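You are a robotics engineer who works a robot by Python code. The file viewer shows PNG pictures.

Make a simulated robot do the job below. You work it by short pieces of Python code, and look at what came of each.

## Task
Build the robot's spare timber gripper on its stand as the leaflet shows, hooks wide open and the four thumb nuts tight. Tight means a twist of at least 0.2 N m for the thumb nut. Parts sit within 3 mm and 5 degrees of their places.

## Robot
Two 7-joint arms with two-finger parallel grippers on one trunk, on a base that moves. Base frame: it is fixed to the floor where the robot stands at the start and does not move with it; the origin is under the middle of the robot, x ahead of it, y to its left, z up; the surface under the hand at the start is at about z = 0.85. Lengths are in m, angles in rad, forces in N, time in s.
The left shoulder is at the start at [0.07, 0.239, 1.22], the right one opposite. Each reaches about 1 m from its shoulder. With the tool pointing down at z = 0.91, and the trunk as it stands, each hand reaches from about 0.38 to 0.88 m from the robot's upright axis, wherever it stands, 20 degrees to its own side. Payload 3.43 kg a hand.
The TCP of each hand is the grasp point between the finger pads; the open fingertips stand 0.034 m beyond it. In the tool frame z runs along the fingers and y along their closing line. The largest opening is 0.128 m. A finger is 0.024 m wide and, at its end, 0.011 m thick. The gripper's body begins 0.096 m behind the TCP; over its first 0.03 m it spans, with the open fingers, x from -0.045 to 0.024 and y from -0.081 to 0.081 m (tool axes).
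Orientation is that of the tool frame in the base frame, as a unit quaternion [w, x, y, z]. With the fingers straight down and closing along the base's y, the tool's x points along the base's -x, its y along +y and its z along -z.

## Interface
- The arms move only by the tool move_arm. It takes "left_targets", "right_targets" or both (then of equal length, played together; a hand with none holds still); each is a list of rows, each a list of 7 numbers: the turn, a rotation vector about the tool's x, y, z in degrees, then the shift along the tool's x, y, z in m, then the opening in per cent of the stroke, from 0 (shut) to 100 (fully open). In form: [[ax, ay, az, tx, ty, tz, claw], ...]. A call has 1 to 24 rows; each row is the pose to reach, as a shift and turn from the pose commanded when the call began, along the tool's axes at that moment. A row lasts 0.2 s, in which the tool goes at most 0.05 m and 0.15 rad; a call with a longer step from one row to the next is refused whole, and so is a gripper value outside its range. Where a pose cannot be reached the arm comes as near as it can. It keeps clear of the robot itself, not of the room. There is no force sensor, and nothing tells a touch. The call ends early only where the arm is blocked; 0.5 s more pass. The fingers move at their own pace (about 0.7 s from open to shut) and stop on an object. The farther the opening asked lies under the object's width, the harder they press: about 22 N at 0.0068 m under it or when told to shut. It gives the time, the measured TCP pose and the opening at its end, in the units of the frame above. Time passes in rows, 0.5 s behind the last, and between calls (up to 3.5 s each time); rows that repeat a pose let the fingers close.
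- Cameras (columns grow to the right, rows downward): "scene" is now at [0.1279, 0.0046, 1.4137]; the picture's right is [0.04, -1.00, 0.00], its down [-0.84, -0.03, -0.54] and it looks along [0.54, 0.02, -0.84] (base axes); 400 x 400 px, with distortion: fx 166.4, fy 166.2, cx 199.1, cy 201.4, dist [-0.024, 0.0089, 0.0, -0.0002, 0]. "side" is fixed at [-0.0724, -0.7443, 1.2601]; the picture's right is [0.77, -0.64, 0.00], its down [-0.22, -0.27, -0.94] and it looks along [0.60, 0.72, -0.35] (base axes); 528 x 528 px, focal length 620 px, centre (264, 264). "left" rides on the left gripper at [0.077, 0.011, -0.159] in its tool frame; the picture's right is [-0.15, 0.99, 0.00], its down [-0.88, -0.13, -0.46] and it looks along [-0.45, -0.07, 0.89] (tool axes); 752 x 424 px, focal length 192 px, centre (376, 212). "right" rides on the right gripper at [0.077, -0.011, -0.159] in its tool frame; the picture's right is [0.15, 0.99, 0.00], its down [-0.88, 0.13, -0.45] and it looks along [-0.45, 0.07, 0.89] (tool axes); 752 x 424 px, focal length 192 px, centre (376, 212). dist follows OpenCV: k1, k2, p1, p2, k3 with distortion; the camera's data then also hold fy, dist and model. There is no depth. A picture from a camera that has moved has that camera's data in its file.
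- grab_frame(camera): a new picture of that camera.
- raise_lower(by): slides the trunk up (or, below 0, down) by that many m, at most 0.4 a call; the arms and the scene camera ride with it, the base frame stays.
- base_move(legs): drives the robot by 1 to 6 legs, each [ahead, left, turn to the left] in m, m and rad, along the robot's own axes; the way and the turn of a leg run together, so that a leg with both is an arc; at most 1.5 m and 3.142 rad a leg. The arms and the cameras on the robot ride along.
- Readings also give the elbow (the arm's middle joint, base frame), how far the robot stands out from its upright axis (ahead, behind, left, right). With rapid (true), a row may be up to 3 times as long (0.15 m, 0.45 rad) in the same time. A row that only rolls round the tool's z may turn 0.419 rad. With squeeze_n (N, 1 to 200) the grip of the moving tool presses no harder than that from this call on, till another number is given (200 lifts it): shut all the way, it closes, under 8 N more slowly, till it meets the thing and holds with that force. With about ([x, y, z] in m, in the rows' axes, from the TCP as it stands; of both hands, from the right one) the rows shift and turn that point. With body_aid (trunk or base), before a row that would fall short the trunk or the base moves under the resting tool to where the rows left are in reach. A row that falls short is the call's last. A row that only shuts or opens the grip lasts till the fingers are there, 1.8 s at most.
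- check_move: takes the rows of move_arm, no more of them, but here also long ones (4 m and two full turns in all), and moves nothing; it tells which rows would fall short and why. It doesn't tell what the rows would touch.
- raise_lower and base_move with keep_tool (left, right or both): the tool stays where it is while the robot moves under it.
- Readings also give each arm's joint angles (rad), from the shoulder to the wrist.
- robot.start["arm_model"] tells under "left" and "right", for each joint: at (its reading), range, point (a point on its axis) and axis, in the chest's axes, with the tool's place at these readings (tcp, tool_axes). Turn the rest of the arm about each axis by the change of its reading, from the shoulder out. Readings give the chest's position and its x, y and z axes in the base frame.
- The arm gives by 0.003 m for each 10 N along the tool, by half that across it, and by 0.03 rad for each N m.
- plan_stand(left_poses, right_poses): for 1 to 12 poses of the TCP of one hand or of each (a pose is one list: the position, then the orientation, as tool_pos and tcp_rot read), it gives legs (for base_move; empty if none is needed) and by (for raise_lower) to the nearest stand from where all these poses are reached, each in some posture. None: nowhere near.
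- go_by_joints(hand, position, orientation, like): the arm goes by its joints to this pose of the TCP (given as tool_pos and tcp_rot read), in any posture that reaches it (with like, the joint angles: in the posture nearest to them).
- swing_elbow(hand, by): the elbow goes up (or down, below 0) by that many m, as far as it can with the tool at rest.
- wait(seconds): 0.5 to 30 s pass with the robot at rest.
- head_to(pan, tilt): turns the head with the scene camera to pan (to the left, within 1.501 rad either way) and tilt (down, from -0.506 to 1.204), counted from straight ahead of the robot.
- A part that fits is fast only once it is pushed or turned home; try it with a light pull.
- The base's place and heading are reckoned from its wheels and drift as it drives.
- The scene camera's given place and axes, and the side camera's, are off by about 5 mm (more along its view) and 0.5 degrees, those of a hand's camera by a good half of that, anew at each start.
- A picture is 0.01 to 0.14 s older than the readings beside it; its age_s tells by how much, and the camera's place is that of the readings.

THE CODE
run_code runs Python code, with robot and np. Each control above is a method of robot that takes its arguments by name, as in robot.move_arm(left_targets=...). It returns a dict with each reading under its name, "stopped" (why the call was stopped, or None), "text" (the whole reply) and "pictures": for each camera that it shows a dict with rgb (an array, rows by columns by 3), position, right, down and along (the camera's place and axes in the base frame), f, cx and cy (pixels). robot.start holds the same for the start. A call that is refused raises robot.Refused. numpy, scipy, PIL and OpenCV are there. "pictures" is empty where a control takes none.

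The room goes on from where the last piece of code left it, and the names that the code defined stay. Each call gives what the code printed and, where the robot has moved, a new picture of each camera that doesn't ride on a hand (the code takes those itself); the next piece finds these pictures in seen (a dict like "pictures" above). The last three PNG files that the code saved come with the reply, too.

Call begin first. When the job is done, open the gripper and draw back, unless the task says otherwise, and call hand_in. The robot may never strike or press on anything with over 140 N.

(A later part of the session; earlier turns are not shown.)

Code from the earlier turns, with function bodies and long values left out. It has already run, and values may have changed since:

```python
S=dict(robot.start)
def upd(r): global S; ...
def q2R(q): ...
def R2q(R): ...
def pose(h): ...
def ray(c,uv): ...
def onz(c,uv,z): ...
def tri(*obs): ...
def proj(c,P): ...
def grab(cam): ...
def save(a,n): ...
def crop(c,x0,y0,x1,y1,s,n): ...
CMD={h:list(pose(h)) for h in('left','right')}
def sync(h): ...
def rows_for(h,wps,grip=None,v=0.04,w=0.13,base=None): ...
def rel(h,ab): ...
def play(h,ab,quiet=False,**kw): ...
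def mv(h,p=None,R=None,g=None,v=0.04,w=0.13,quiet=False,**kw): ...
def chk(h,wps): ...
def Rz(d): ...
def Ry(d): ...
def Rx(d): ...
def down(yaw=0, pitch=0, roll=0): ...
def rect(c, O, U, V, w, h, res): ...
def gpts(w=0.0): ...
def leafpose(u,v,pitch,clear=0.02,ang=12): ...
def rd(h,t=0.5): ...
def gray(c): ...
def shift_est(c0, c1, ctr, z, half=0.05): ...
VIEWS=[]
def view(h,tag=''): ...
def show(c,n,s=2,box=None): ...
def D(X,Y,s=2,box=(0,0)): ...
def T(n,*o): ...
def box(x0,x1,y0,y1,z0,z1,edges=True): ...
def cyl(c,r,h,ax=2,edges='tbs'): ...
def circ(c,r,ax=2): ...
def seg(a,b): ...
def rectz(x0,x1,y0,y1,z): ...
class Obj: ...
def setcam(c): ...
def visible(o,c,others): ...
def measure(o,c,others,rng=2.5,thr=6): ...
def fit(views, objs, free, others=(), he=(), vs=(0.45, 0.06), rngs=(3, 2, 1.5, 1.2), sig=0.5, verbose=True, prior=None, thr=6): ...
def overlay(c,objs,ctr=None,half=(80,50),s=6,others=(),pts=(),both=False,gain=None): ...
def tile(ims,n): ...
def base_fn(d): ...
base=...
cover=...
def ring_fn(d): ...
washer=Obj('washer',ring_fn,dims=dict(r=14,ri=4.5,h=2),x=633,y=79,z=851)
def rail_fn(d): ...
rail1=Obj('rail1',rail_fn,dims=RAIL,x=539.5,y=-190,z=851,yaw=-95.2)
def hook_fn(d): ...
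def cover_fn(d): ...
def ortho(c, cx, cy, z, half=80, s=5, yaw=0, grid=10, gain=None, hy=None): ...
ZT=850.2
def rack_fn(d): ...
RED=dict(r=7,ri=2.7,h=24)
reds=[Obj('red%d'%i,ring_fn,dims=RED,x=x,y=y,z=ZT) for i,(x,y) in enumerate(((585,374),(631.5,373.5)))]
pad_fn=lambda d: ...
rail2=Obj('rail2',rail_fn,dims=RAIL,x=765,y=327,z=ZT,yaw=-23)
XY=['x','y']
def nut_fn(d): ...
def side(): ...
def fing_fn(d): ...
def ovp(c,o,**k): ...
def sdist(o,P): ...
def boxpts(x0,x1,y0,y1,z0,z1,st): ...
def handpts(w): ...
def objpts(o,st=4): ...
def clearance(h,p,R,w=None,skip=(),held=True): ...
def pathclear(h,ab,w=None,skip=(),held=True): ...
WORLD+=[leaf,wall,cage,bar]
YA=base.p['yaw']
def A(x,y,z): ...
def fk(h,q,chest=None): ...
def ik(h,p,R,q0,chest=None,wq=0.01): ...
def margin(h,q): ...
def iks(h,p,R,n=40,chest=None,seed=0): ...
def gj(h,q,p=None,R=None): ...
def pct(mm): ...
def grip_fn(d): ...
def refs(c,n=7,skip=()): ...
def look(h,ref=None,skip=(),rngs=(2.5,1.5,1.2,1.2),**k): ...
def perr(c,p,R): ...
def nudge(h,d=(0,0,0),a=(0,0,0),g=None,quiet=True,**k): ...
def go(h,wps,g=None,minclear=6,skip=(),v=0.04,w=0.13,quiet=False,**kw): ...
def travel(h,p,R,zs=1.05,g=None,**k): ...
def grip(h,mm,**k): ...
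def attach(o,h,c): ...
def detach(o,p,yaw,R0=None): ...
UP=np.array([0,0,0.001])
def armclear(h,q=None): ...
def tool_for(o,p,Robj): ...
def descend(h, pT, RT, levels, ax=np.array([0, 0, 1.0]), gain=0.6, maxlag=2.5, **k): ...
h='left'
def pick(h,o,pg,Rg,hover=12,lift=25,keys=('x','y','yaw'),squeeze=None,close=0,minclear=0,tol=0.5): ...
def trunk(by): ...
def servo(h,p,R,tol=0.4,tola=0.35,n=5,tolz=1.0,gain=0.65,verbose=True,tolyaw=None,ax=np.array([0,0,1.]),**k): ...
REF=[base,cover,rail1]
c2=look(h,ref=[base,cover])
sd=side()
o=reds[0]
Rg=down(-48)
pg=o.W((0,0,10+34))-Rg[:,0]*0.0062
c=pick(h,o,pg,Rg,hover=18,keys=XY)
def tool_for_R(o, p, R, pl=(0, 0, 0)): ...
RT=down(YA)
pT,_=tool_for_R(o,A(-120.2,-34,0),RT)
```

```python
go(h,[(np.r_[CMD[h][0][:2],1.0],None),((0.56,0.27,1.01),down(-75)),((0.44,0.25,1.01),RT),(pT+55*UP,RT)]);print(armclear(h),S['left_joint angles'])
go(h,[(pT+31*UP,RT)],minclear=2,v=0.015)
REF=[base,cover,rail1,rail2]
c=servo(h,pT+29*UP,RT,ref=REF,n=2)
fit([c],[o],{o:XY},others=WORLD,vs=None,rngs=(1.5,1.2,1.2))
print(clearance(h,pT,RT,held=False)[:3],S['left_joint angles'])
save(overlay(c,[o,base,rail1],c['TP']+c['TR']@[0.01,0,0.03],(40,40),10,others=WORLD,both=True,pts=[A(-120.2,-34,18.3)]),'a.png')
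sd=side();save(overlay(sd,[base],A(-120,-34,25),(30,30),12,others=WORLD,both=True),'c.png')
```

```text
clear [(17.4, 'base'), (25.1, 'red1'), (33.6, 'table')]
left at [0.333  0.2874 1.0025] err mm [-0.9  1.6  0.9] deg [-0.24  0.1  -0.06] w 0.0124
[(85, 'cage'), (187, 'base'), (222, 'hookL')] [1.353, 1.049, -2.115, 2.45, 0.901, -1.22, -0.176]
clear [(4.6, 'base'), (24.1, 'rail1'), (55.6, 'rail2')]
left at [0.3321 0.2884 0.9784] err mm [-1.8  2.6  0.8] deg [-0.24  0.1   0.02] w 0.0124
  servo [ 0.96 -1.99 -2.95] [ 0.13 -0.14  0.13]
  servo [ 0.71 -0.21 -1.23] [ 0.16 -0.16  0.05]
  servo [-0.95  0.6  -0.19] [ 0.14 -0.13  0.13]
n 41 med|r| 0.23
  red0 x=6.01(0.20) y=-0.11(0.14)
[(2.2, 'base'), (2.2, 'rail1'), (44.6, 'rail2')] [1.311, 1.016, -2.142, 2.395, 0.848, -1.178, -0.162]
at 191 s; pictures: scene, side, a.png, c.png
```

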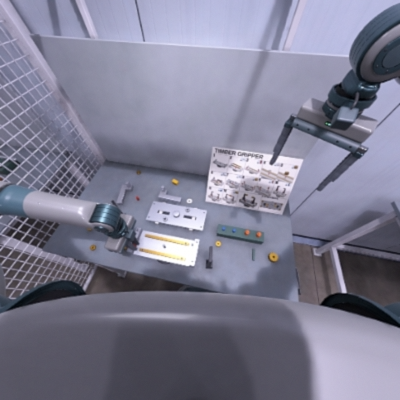

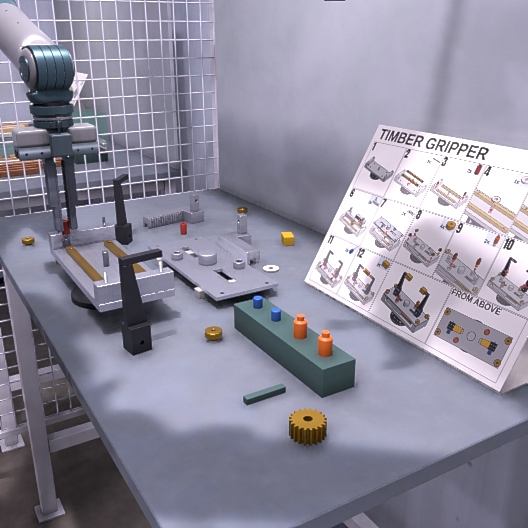

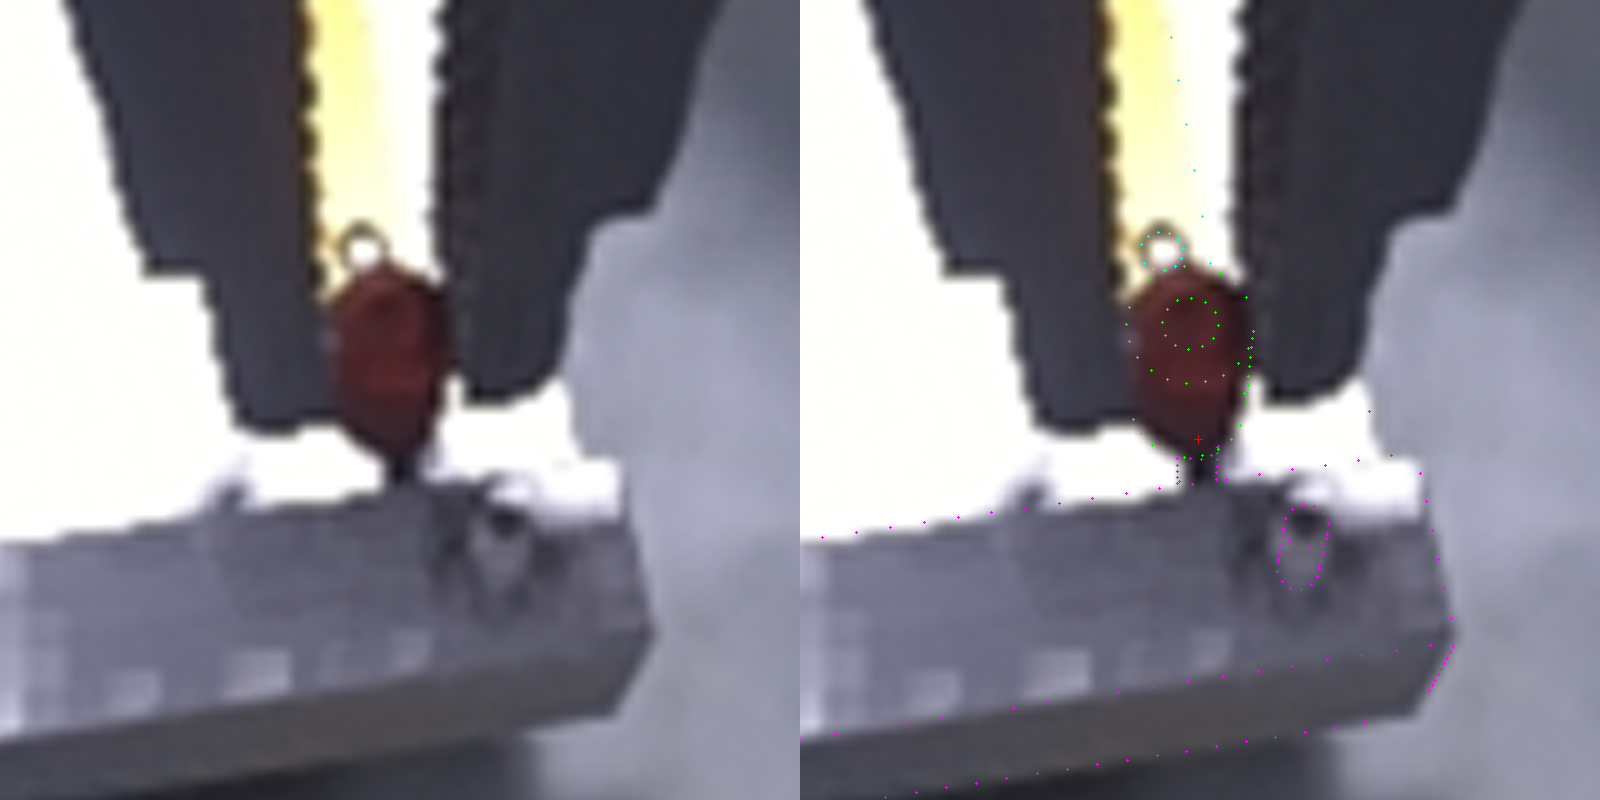

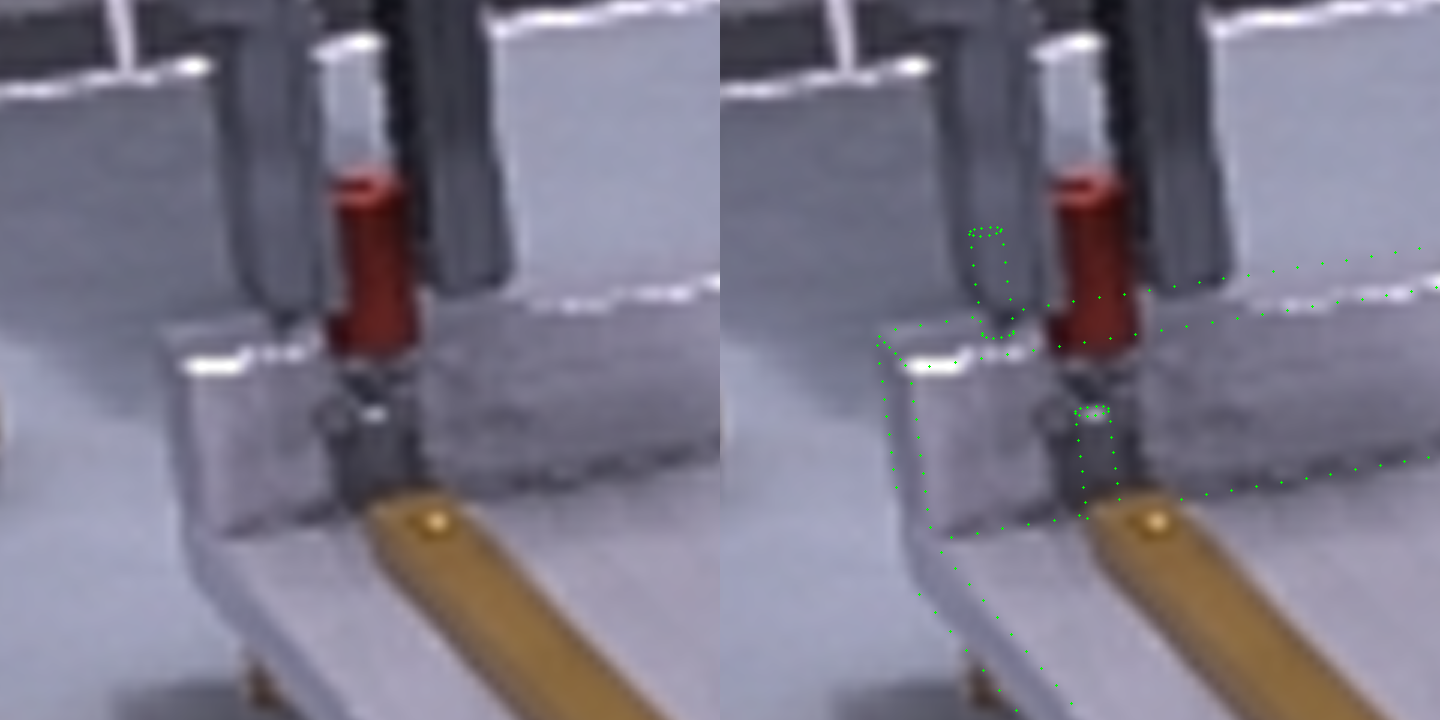

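```python
pT,_=tool_for_R(o,A(-120.2,-34,0),RT)
c,lag=descend(h,pT,RT,[26,23.5,21.5],ref=REF,gain=0.5)
c=servo(h,pT+21*UP,RT,ref=REF,n=4,tol=0.4,tolz=1.3,gain=0.5)
c,lag=descend(h,pT,RT,[19,17,15,12,8,4,1,-1,-3],ref=REF,gain=0.5,maxlag=3)
save(overlay(c,[o,base,rail1],c['TP']+c['TR']@[0.01,0,0.03],(40,40),10,others=WORLD,both=True),'a.png')
sd=side();save(overlay(sd,[base],A(-120,-34,25),(30,30),12,others=WORLD,both=True),'c.png')
```

```text
aim 26.0 at 26.33 lag 0.33 lat [-0.17  0.23  0.  ] ang [ 0.19 -0.08  0.09] w 0.0124
  aim 23.5 at 23.82 lag 0.32 lat [-0.24 -0.23  0.  ] ang [ 0.17 -0.11  0.1 ] w 0.0124
  aim 21.5 at 22.21 lag 0.71 lat [ 0.05 -0.45  0.  ] ang [ 0.18 -0.08  0.11] w 0.0124
  servo [ 0.04 -0.45 -1.2 ] [ 0.18 -0.08  0.11]
  servo [-0.09  0.46 -0.57] [ 0.08 -0.12  0.11]
  servo [-0.31  0.61 -0.49] [ 0.08 -0.11  0.11]
  servo [-0.2   0.61 -0.5 ] [ 0.09 -0.11  0.11]
  servo [-0.31 -0.25 -0.05] [ 0.23 -0.07  0.08]
  aim 19.0 at 18.42 lag -0.58 lat [-0.56  0.    0.  ] ang [ 0.08 -0.13  0.18] w 0.0124
  aim 17.0 at 17.00 lag 0.00 lat [ 0.17 -0.35  0.  ] ang [ 0.13 -0.11  0.12] w 0.0124
  aim 15.0 at 14.57 lag -0.43 lat [0.26 0.09 0.  ] ang [0.02 0.   0.09] w 0.0124
  aim 12.0 at 12.02 lag 0.02 lat [0.31 0.24 0.  ] ang [-0.11  0.06 -0.01] w 0.0124
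  aim 8.0 at 9.07 lag 1.07 lat [0.27 0.12 0.  ] ang [-0.07  0.01  0.06] w 0.0124
  aim 4.0 at 5.10 lag 1.10 lat [0.38 0.22 0.  ] ang [-0.09  0.13  0.06] w 0.0124
  aim 1.0 at 1.22 lag 0.22 lat [ 0.17 -0.07  0.  ] ang [-0.03  0.06  0.14] w 0.0124
  aim -1.0 at -0.60 lag 0.40 lat [ 0.08 -0.01  0.  ] ang [ 0.04 -0.03  0.16] w 0.0124
  aim -3.0 at -0.65 lag 2.35 lat [0.1  0.04 0.  ] ang [ 0.01 -0.05  0.15] w 0.0124
at 200 s; pictures: scene, side, a.png, c.png
```

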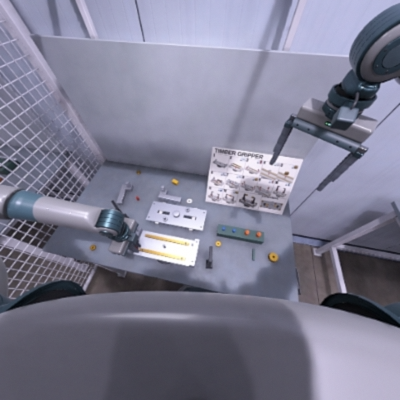

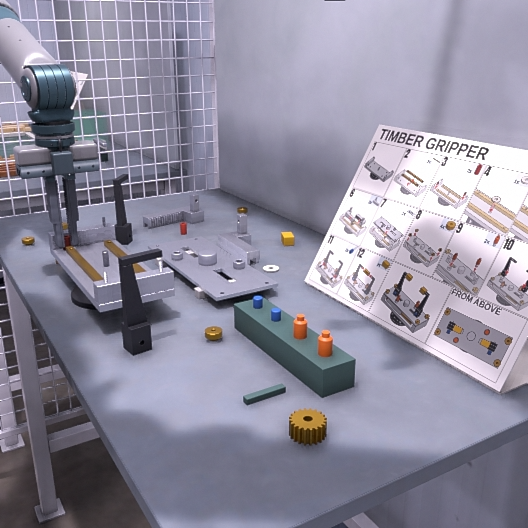

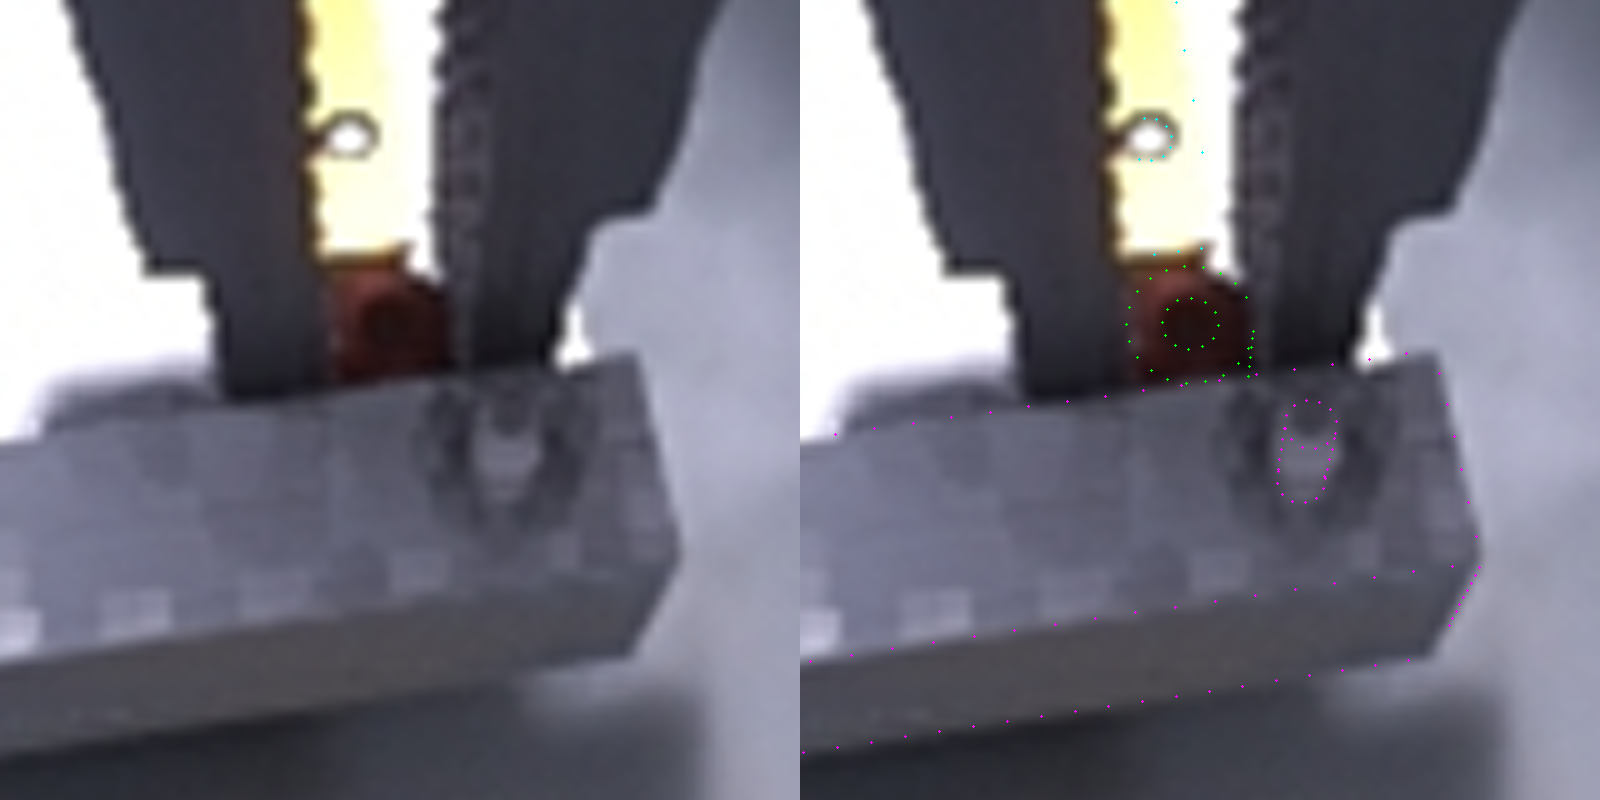

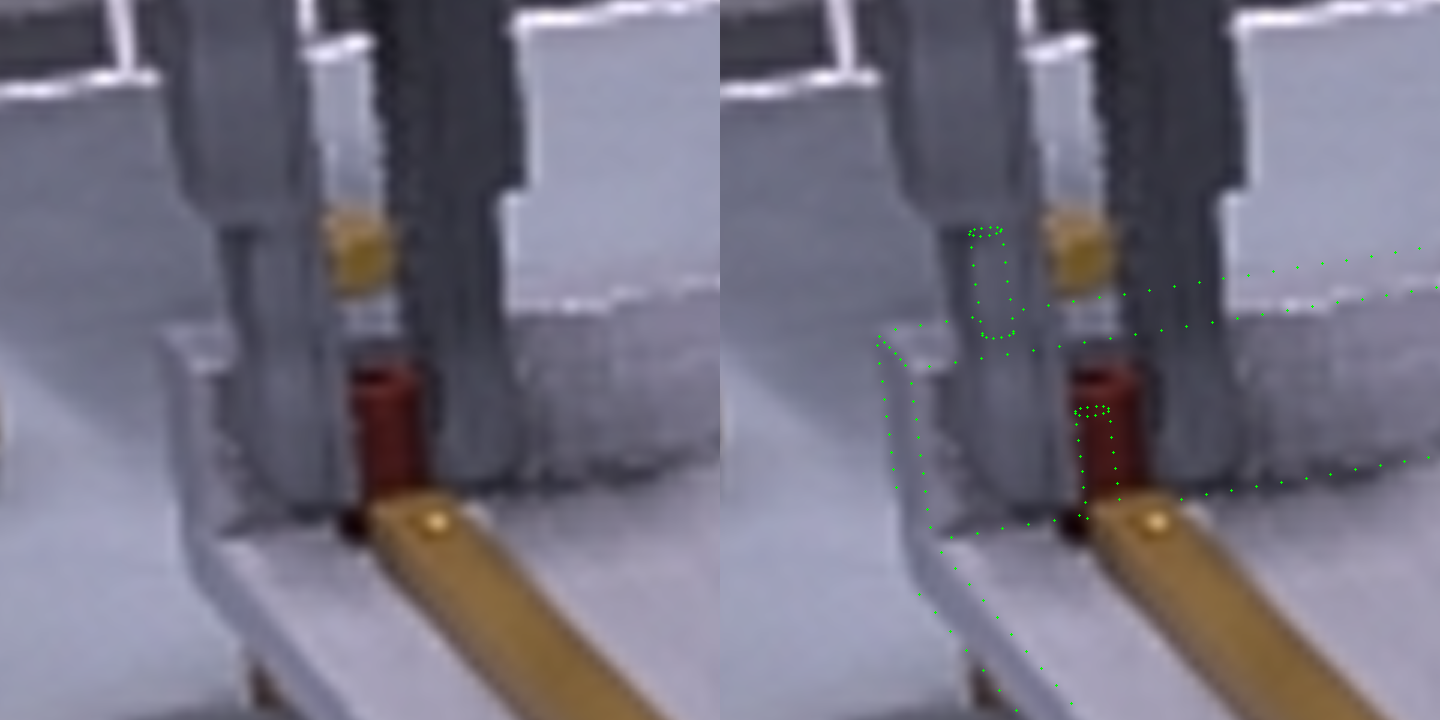

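```python
nudge(h,(0,0,-2.5));c=look(h,ref=REF);print(perr(c,pT,RT))
nudge(h,(0,0,4.5));grip(h,24);detach(o,A(-120.2,-34,0),0)
nudge(h,(0,0,25),v=0.01);nudge(h,(0,0,28))
c=look(h,ref=REF);sd=side()
fit([c,sd],[o],{o:['x','y','z']},others=WORLD,vs=None,rngs=(1.5,1.2));print(base.L(o.local()[0]))
save(overlay(sd,[o,base],A(-120,-34,25),(30,30),12,others=WORLD,both=True),'c.png')
o=reds[1];Rg=down(-48);pg=o.W((0,0,10+34))+Rg[:,0]*0.0062
go(h,[((0.44,0.25,1.01),RT),((0.56,0.27,1.01),down(-75)),(pg+90*UP,Rg),(pg+45*UP,Rg)],g=pct(28));print(armclear(h))
c=look(h);fit([c],[o],{o:XY},others=WORLD,vs=None,rngs=(1.5,1.2))
pg=o.W((0,0,10+34))+Rg[:,0]*0.0062
print(clearance(h,pg,Rg)[:4])
c=pick(h,o,pg,Rg,hover=18,keys=XY)
save(overlay(c,[o],c['TP']+c['TR']@[0.0,0,0.03],(30,30),12,others=WORLD,both=True),'a.png')
```

```text
(array([0.2909, 0.1051, 0.5827]), array([-0.1054, -0.0133,  0.1313]))
n 99 med|r| 0.25
  red0 x=334.51(0.13) y=292.03(0.21) z=901.96(0.22)
[-120.2652  -34.0955   -0.1285]
clear [(24.6, 'base'), (32.8, 'red1'), (39.8, 'red0')]
left at [0.6273 0.3812 0.9403] err mm [-0.1  2.9  1.1] deg [ 0.09  0.21 -0.16] w 0.0284
[(115, 'hookL'), (140, 'cage'), (200, 'wall')]
n 60 med|r| 0.16
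  red1 x=631.77(0.14) y=373.78(0.16)
[(7.7, 'red1'), (10.0, 'table'), (47.3, 'rackB'), (53.0, 'hookL')]
clear [(9.1, 'red1'), (28.0, 'table'), (47.4, 'rackB')]
left at [0.6288 0.3799 0.9124] err mm [1.2 1.5 0.2] deg [-0.01  0.26 -0.16] w 0.0284
  servo [-0.24 -0.81 -0.72] [ 0.04 -0.37  0.15]
  servo [ 1.54 -1.01 -0.65] [0.08 0.2  0.12]
  servo [ 0.22 -0.13 -0.52] [-0.    0.17  0.15]
at grasp [-0.1239 -0.0199 -0.4646] [0.027  0.2101 0.1175]
gripped 12.5 [-0.29   -0.1063 -0.4006] [0.0497 0.1873 0.1284]
expected [-5.96 -0.36 44.42] w 0.0125
n 39 med|r| 0.14
  red1 x=-5.86(0.18) y=-0.04(0.17)
at 212 s; pictures: scene, side, c.png, a.png
```

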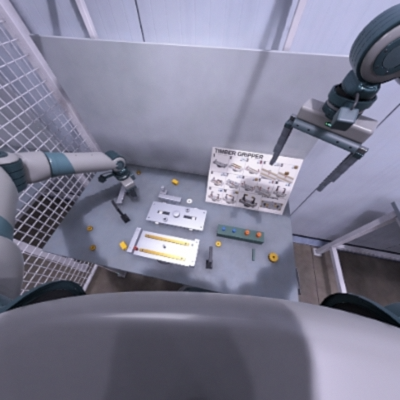

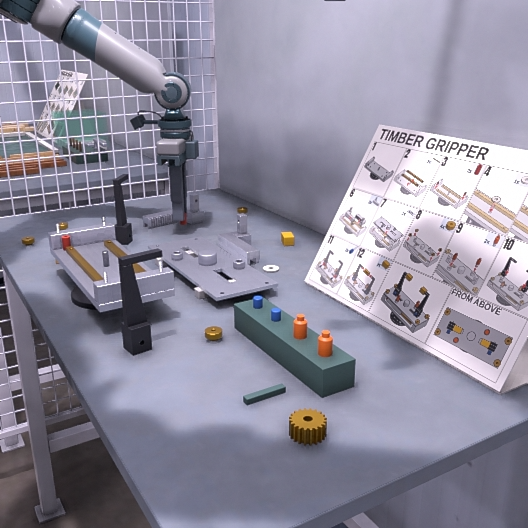

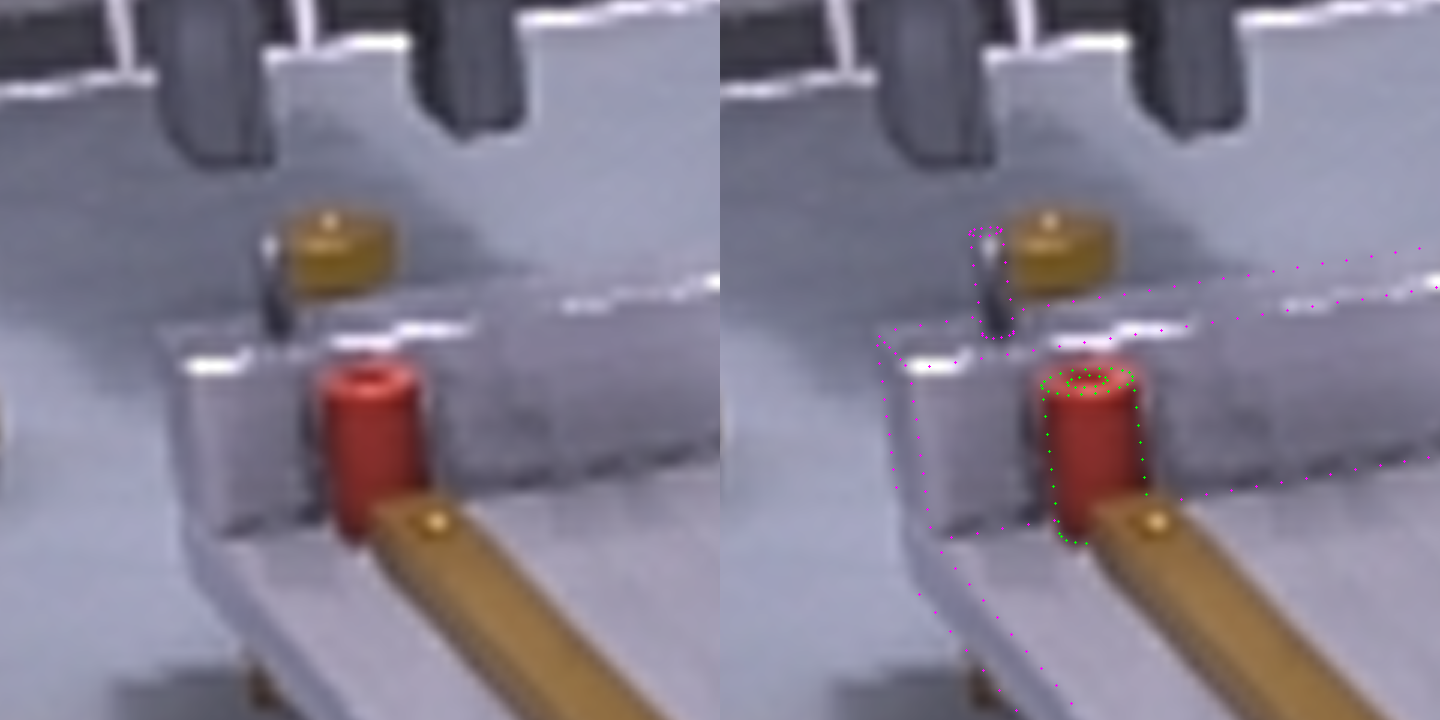

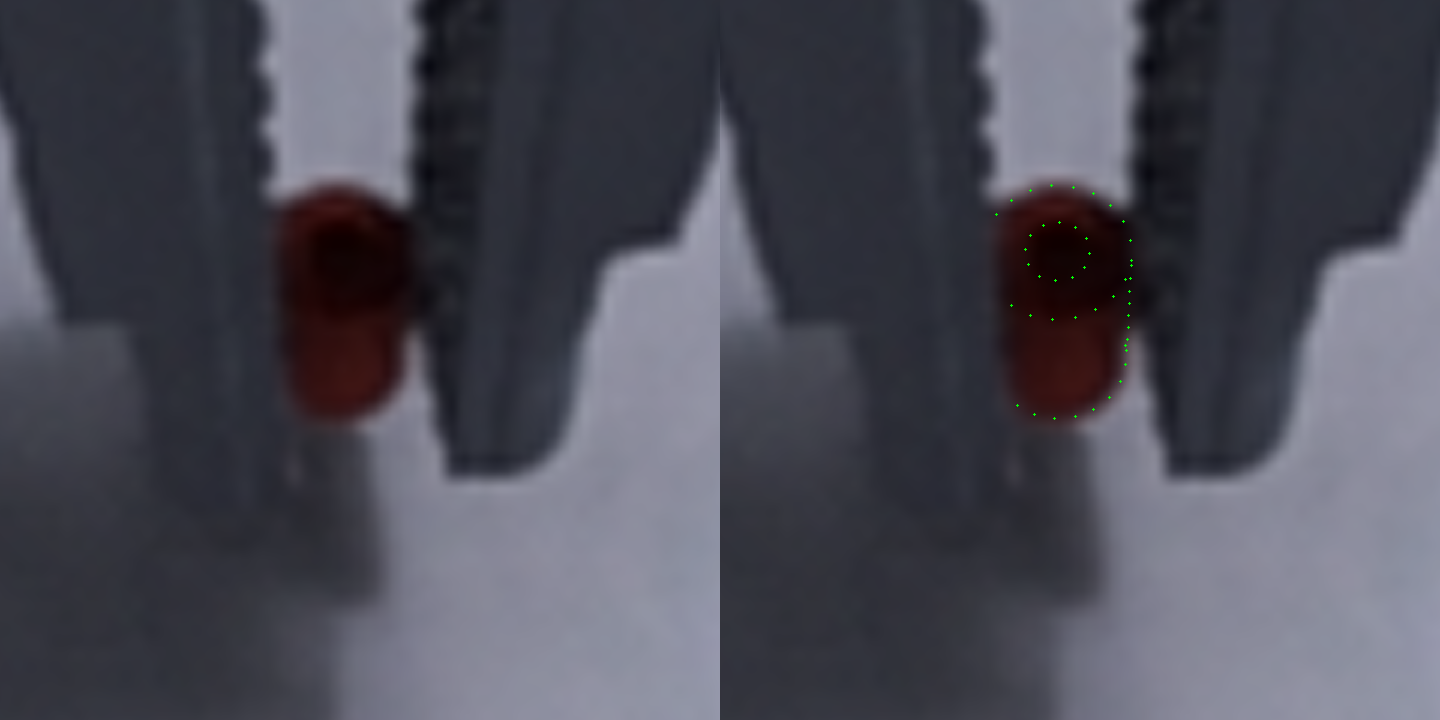

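```python
RT=down(YA);pT,_=tool_for_R(o,A(120.2,34,0),RT)
go(h,[(np.r_[CMD[h][0][:2],1.0],None),((0.56,0.22,1.01),down(-75)),((0.44,0.08,1.01),RT),(pT+55*UP,RT)]);print(armclear(h),S['left_joint angles'])
go(h,[(pT+32*UP,RT)],minclear=2,v=0.015)
c=servo(h,pT+30*UP,RT,ref=REF,n=3,tolz=1.3)
print(clearance(h,pT,RT,held=False)[:3])
c,lag=descend(h,pT,RT,[26,23.5,21.5],ref=REF,gain=0.5)
c=servo(h,pT+21*UP,RT,ref=REF,n=4,tol=0.45,tolz=1.3,gain=0.5)
save(overlay(c,[o,base,rail2],c['TP']+c['TR']@[0.0,0,0.03],(40,40),10,others=WORLD,both=True),'b.png')
c,lag=descend(h,pT,RT,[19,17,15,12,8,4,1,-1,-3,-5],ref=REF,gain=0.5,maxlag=3)
save(overlay(c,[o,base,rail2],c['TP']+c['TR']@[0.0,0,0.03],(40,40),10,others=WORLD,both=True),'a.png')
```

```text
clear [(17.4, 'base'), (33.0, 'table'), (47.7, 'rail2')]
left at [0.3634 0.0489 1.0044] err mm [-0.9 -0.7  2.9] deg [-0.14  0.34 -0.06] w 0.0125
[(162, 'hookR'), (189, 'base'), (271, 'hookL')] [1.361, 0.342, -2.002, 2.25, 1.089, -1.321, 0.278]
clear [(5.6, 'base'), (25.6, 'rail2'), (55.8, 'rail1')]
left at [0.3636 0.0498 0.9807] err mm [-0.7  0.2  2.2] deg [-0.09 -0.07  0.02] w 0.0125
  servo [ 0.31 -0.19 -3.8 ] [0.02 0.09 0.02]
  servo [ 0.32 -0.65 -1.11] [ 0.06 -0.01  0.03]
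  servo [ 0.31 -0.63 -0.94] [0.08 0.01 0.04]
  servo [ 0.5   0.22 -0.98] [0.1  0.07 0.09]
[(1.9, 'base'), (2.1, 'rail2'), (44.2, 'rail1')]
  aim 26.0 at 25.82 lag -0.18 lat [ 0.26 -0.37  0.  ] ang [0.11 0.19 0.03] w 0.0125
  aim 23.5 at 23.14 lag -0.36 lat [0.02 0.56 0.  ] ang [0.08 0.12 0.06] w 0.0125
  aim 21.5 at 21.09 lag -0.41 lat [-0.3  -0.39  0.  ] ang [0.09 0.08 0.03] w 0.0125
  servo [-0.29 -0.4  -0.09] [0.09 0.08 0.03]
  servo [-0.11 -0.67 -0.01] [0.09 0.07 0.04]
  servo [-0.12  0.24  0.58] [0.04 0.07 0.04]
  aim 19.0 at 20.27 lag 1.27 lat [-0.14  0.5   0.  ] ang [0.05 0.08 0.03] w 0.0125
  aim 17.0 at 17.04 lag 0.04 lat [-0.13 -0.46  0.  ] ang [0.11 0.04 0.06] w 0.0125
  aim 15.0 at 14.47 lag -0.53 lat [-0.16  0.26  0.  ] ang [0.08 0.05 0.03] w 0.0125
  aim 12.0 at 12.00 lag 0.00 lat [0.42 0.08 0.  ] ang [0.04 0.08 0.01] w 0.0125
  aim 8.0 at 8.24 lag 0.24 lat [ 0.33 -0.34  0.  ] ang [0.11 0.08 0.09] w 0.0125
  aim 4.0 at 3.52 lag -0.48 lat [0.23 0.23 0.  ] ang [0.03 0.09 0.06] w 0.0125
  aim 1.0 at 0.70 lag -0.30 lat [0.26 0.29 0.  ] ang [0.06 0.11 0.12] w 0.0125
  aim -1.0 at 0.50 lag 1.50 lat [0.3  0.25 0.  ] ang [0.08 0.12 0.13] w 0.0125
  aim -3.0 at 0.53 lag 3.53 lat [0.27 0.18 0.  ] ang [0.14 0.07 0.16] w 0.0125
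  lagging
at 226 s; pictures: scene, side, b.png, a.png
```

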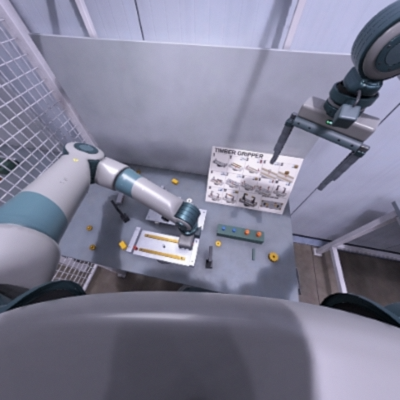

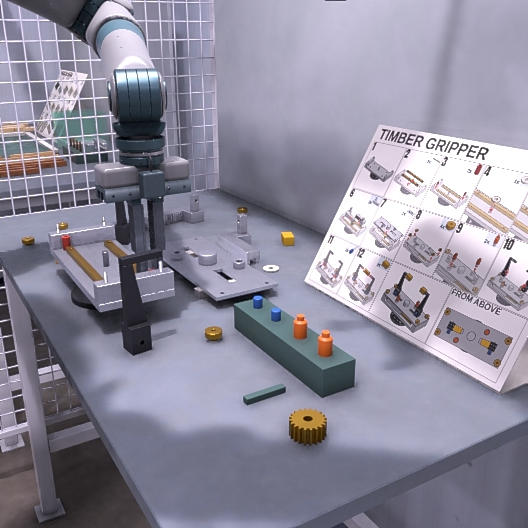

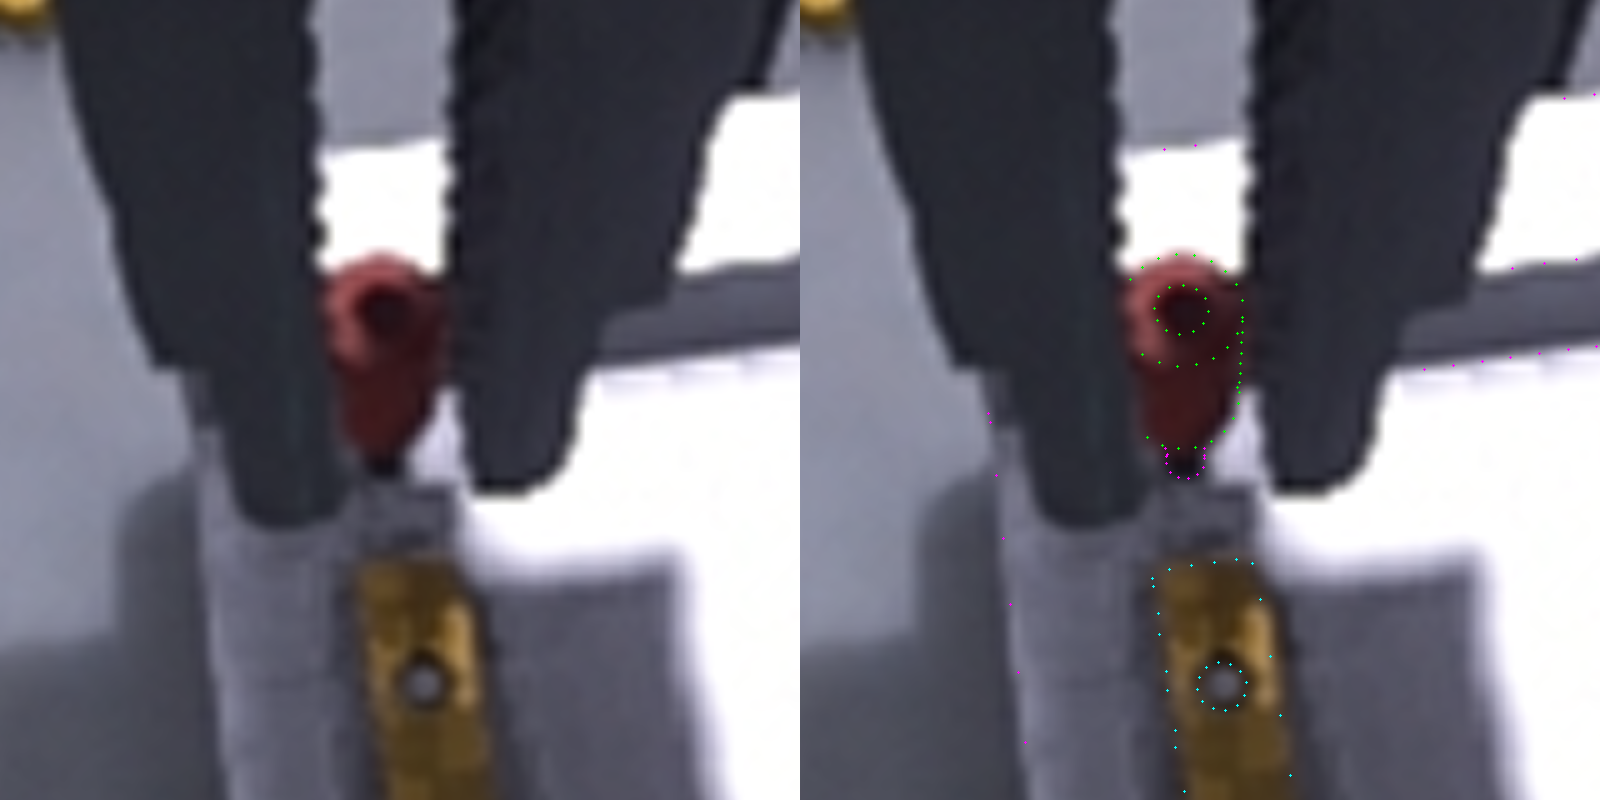

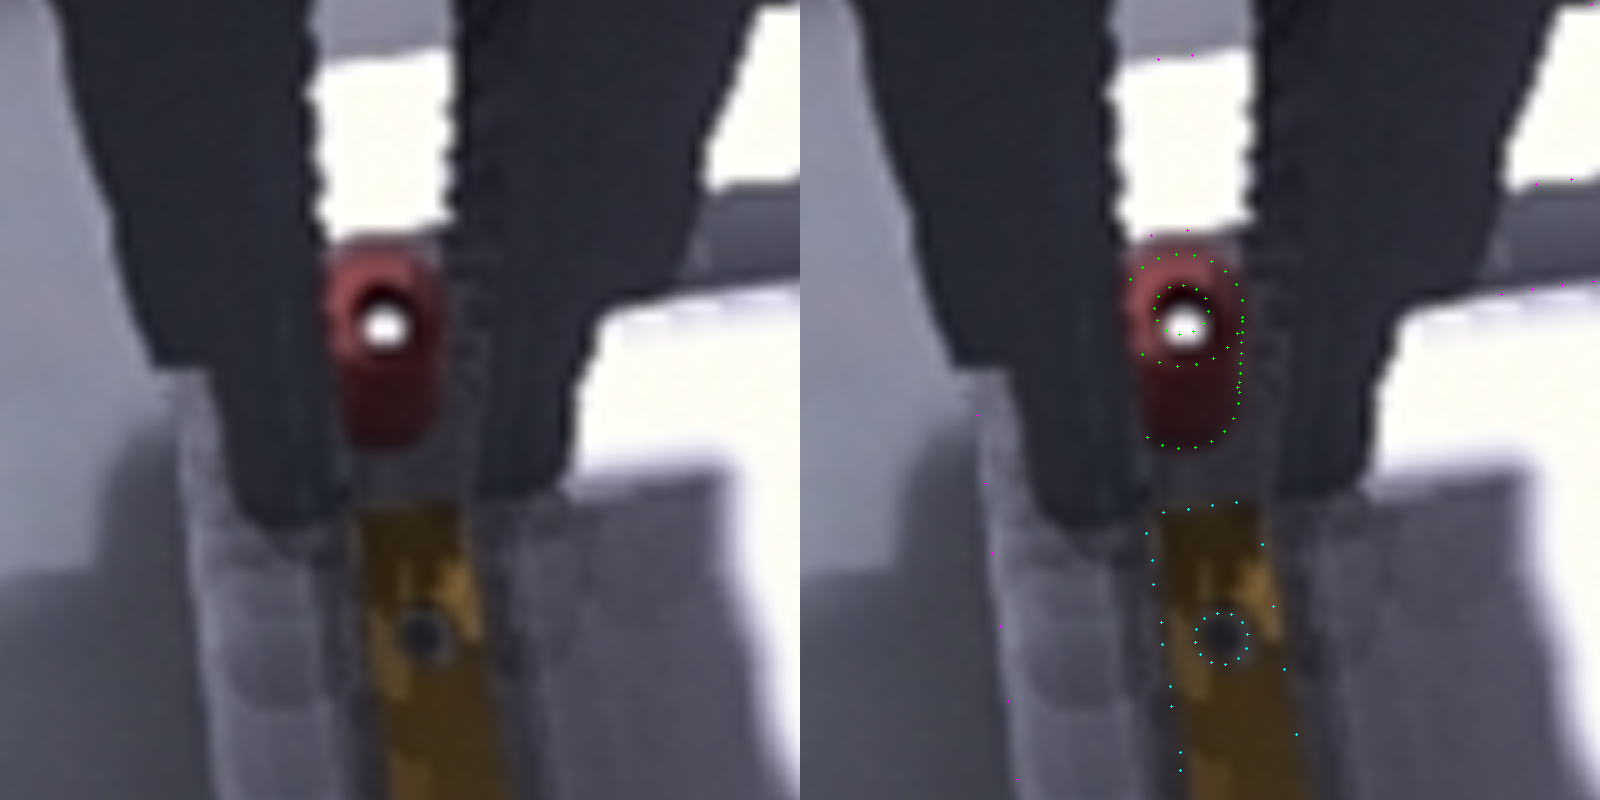

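```python
nudge(h,(0,0,-1.5));nudge(h,(0,0,4.5));grip(h,24);detach(o,A(120.2,34,0),0)
nudge(h,(0,0,25),v=0.01);nudge(h,(0,0,28))
c=look(h,ref=REF)
fit([c],[o],{o:['x','y','z']},others=WORLD,vs=None,rngs=(1.5,1.2));print(base.L(o.local()[0]))
save(overlay(c,[o,base,rail2],A(120,34,10),(40,40),10,others=WORLD,both=True),'b.png')
washer.p['z']=ZT;washer.d['h']=3.2
o=washer;Rg=down(YA);pg=o.W((0,0,34.3))
go(h,[((0.45,0.08,1.02),RT),(pg+110*UP,Rg),(pg+30*UP,Rg)],g=pct(42));print(armclear(h),S['left_joint angles'])
c=look(h);fit([c],[o],{o:XY+['r','ri']},others=WORLD,vs=None,rngs=(1.5,1.2))
print(clearance(h,pg,Rg)[:4])
save(overlay(c,WORLD,s=2),'a.png')
```

```text
n 61 med|r| 0.26
  red1 x=363.83(0.34) y=44.35(1.03) z=904.55(3.00)
[119.5589  34.393    2.4575]
clear [(21.1, 'cover'), (27.7, 'washer'), (30.3, 'table')]
left at [0.6344 0.079  0.9168] err mm [ 1.7 -0.6  2.3] deg [ 0.1   0.24 -0.06] w 0.0415
[(109, 'leaf'), (148, 'wall'), (173, 'cover')] [1.311, 0.283, -1.953, 1.309, 1.426, -1.073, -0.62]
n 79 med|r| 0.11
  washer x=632.71(0.11) y=79.70(0.12) r=14.91(0.09) ri=5.32(0.20)
[(0.3, 'table'), (5.8, 'washer'), (19.2, 'cover'), (33.2, 'rackA')]
at 232 s; pictures: scene, side, b.png, a.png
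```

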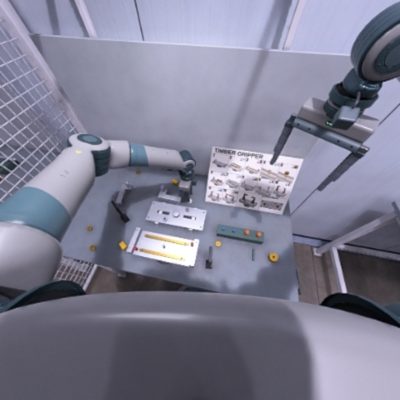

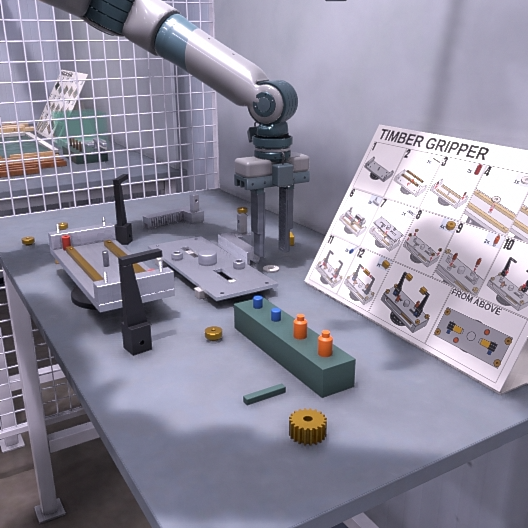

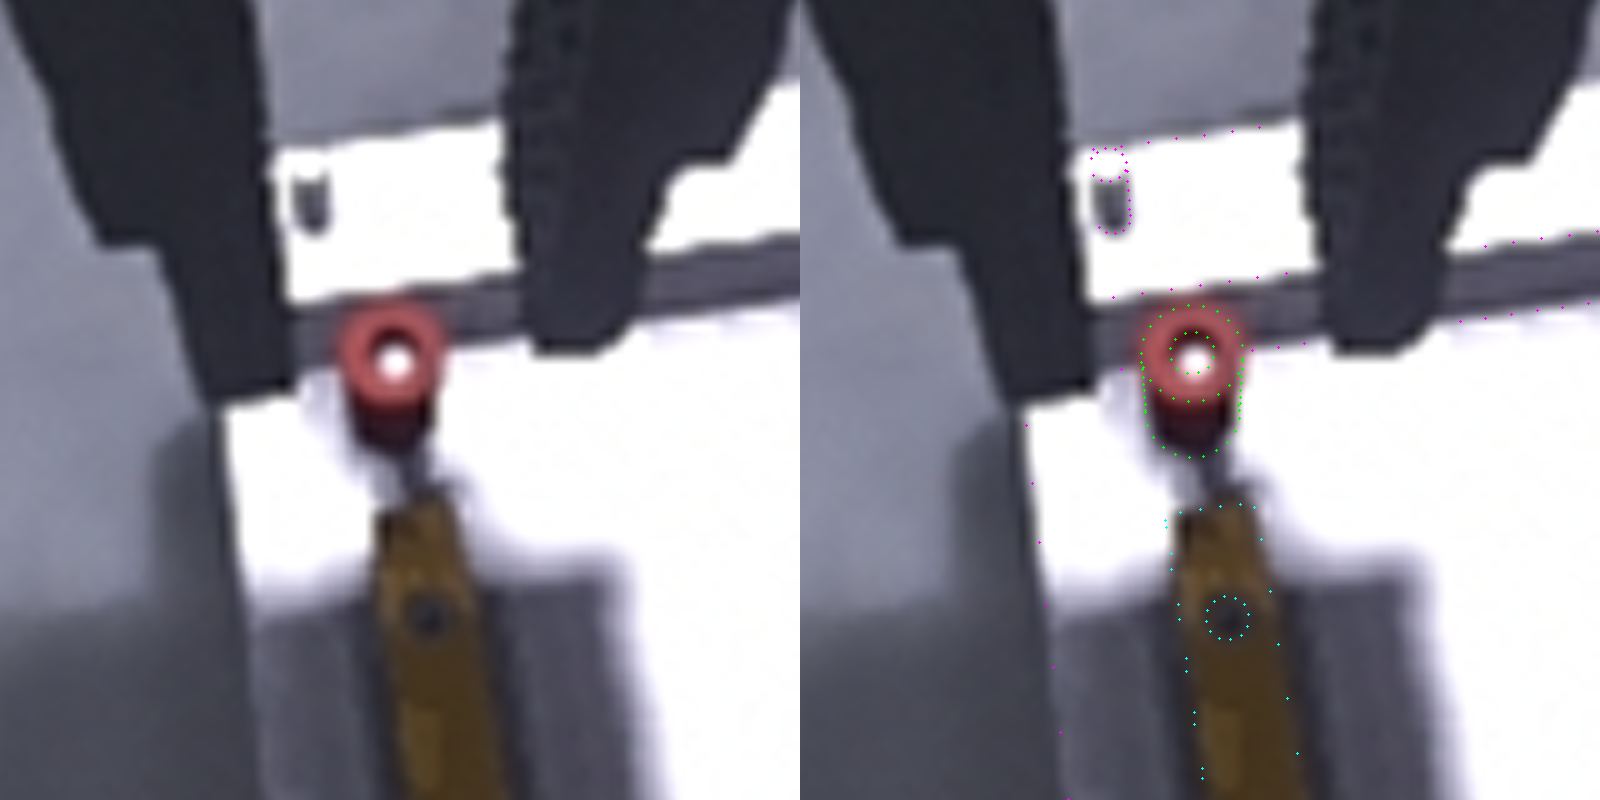

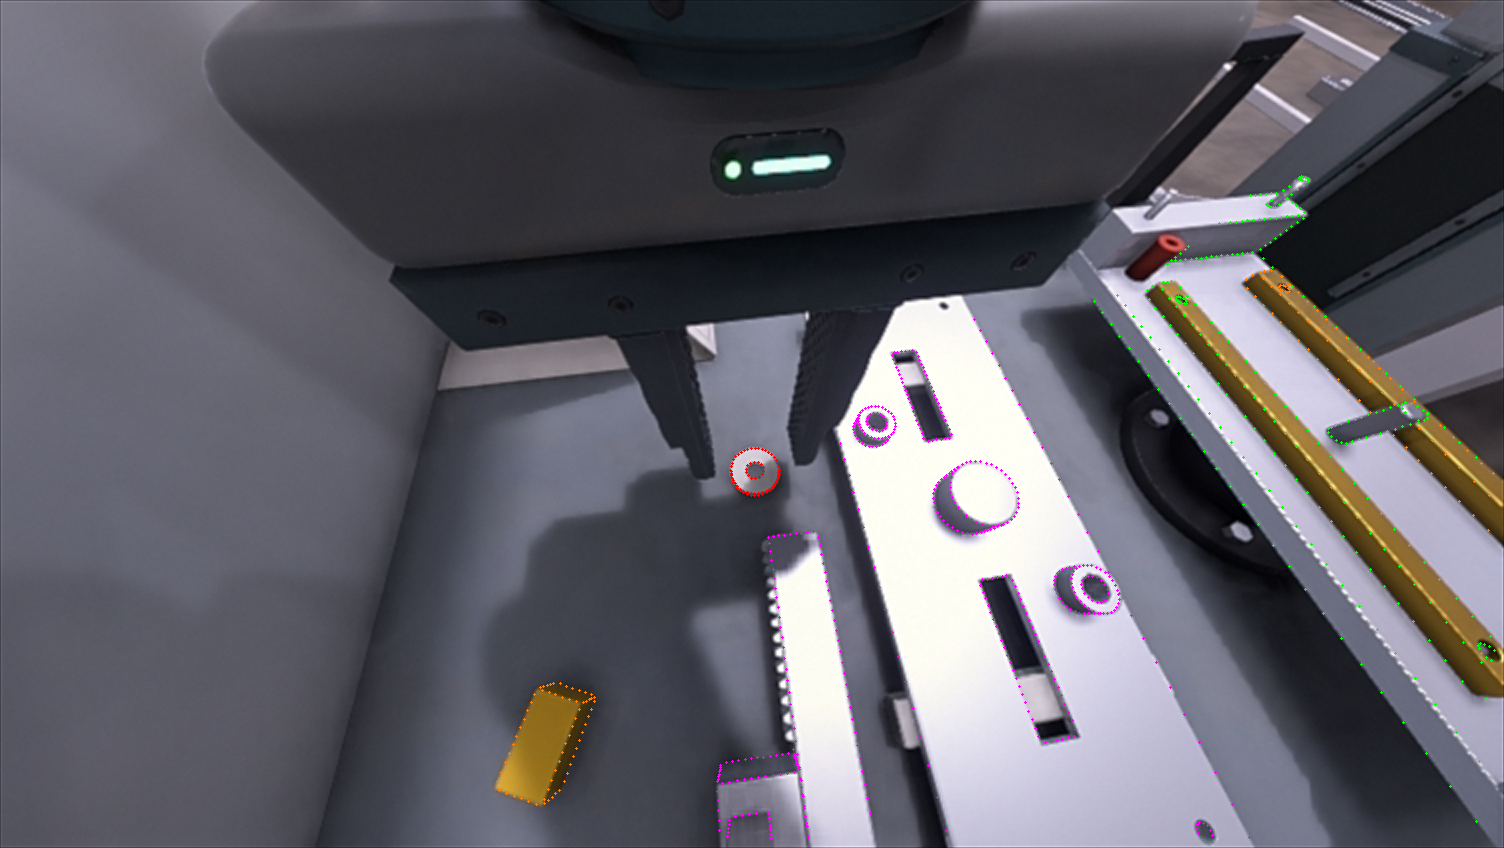

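```python
detach(reds[1],A(120.2,34,0),0);sd=side()
fit([VIEWS[-2],sd],[reds[1]],{reds[1]:['z']},others=WORLD,vs=None,rngs=(1.5,1.2));print(base.L(reds[1].local()[0]))
pg=o.W((0,0,34))
nudge(h,(0,0,-20),v=0.01)
c=servo(h,pg+10*UP,Rg,n=3,tolz=1.5)
c,lag=descend(h,pg,Rg,[5,2.5,1,0,-1,-2],maxlag=1.3)
```

```text
n 74 med|r| 0.31
  red1 z=902.10(0.31)
[120.2     34.       0.0124]
  servo [-1.71 -0.54 -2.33] [ 0.07 -0.27  0.09]
  servo [ 0.71  0.47 -0.13] [ 0.   -0.21  0.12]
  servo [ 0.6  -0.16  0.15] [ 0.02 -0.23  0.09]
  servo [ 0.44 -0.25  0.18] [ 0.03 -0.24  0.1 ]
  aim 5.0 at 4.81 lag -0.19 lat [ 0.18 -0.31  0.  ] ang [-0.05 -0.28  0.11] w 0.0415
  aim 2.5 at 2.02 lag -0.48 lat [1.15 0.61 0.  ] ang [ 0.   -0.24  0.08] w 0.0415
  aim 1.0 at -0.02 lag -1.02 lat [0.35 0.5  0.  ] ang [-0.01 -0.22  0.07] w 0.0415
  aim 0.0 at -0.11 lag -0.11 lat [ 0.23 -0.08  0.  ] ang [ 0.07 -0.2   0.11] w 0.0412
  aim -1.0 at -0.20 lag 0.80 lat [ 0.25 -0.11  0.  ] ang [ 0.09 -0.11  0.13] w 0.0412
  aim -2.0 at -0.17 lag 1.83 lat [ 0.17 -0.09  0.  ] ang [ 0.1  -0.11  0.14] w 0.0413
  lagging
at 237 s; pictures: scene, side
```

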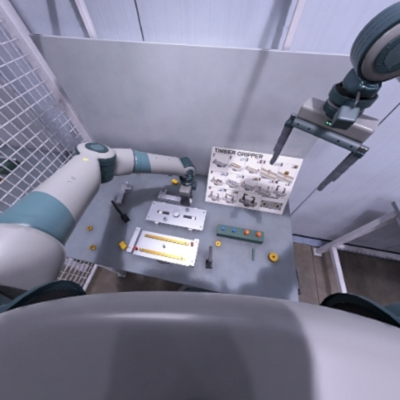

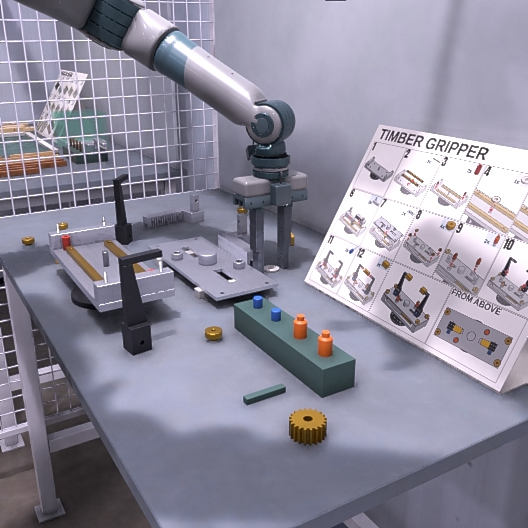

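```python
nudge(h,(0,0,2.8));c=look(h);print(perr(c,pg,Rg))
w=grip(h,0,squeeze_n=12)
c=look(h,skip=[o]);print('gripped',w,*perr(c,pg,Rg))
attach(o,h,c)
nudge(h,(0,0,25),v=0.008)
c=look(h);print('expected',np.round([o.p[k] for k in 'xyz'],2),'w',S[h+'_grip_width'])
fit([c],[o],{o:XY},others=WORLD,vs=None,rngs=(2.5,1.5,1.2,1.2))
save(overlay(c,[o],c['TP']+c['TR']@[0.0,0,0.03],(35,30),11,others=WORLD,both=True),'a.png')
sd=side();save(overlay(sd,[],c['TP']+c['TR']@[0.0,0,0.03],(30,25),12),'c.png')
```

```text
(array([ 0.1299, -0.1414,  0.1867]), array([ 0.1403, -0.1317,  0.1521]))
gripped 27.900000000000002 [-0.5777 -1.5564  0.1423] [0.0885 0.0434 0.1306]
expected [-1.58 -0.35 33.86] w 0.0278
n 60 med|r| 0.13
  washer x=-1.11(0.12) y=-0.26(0.14)
at 240 s; pictures: scene, side, a.png, c.png
```

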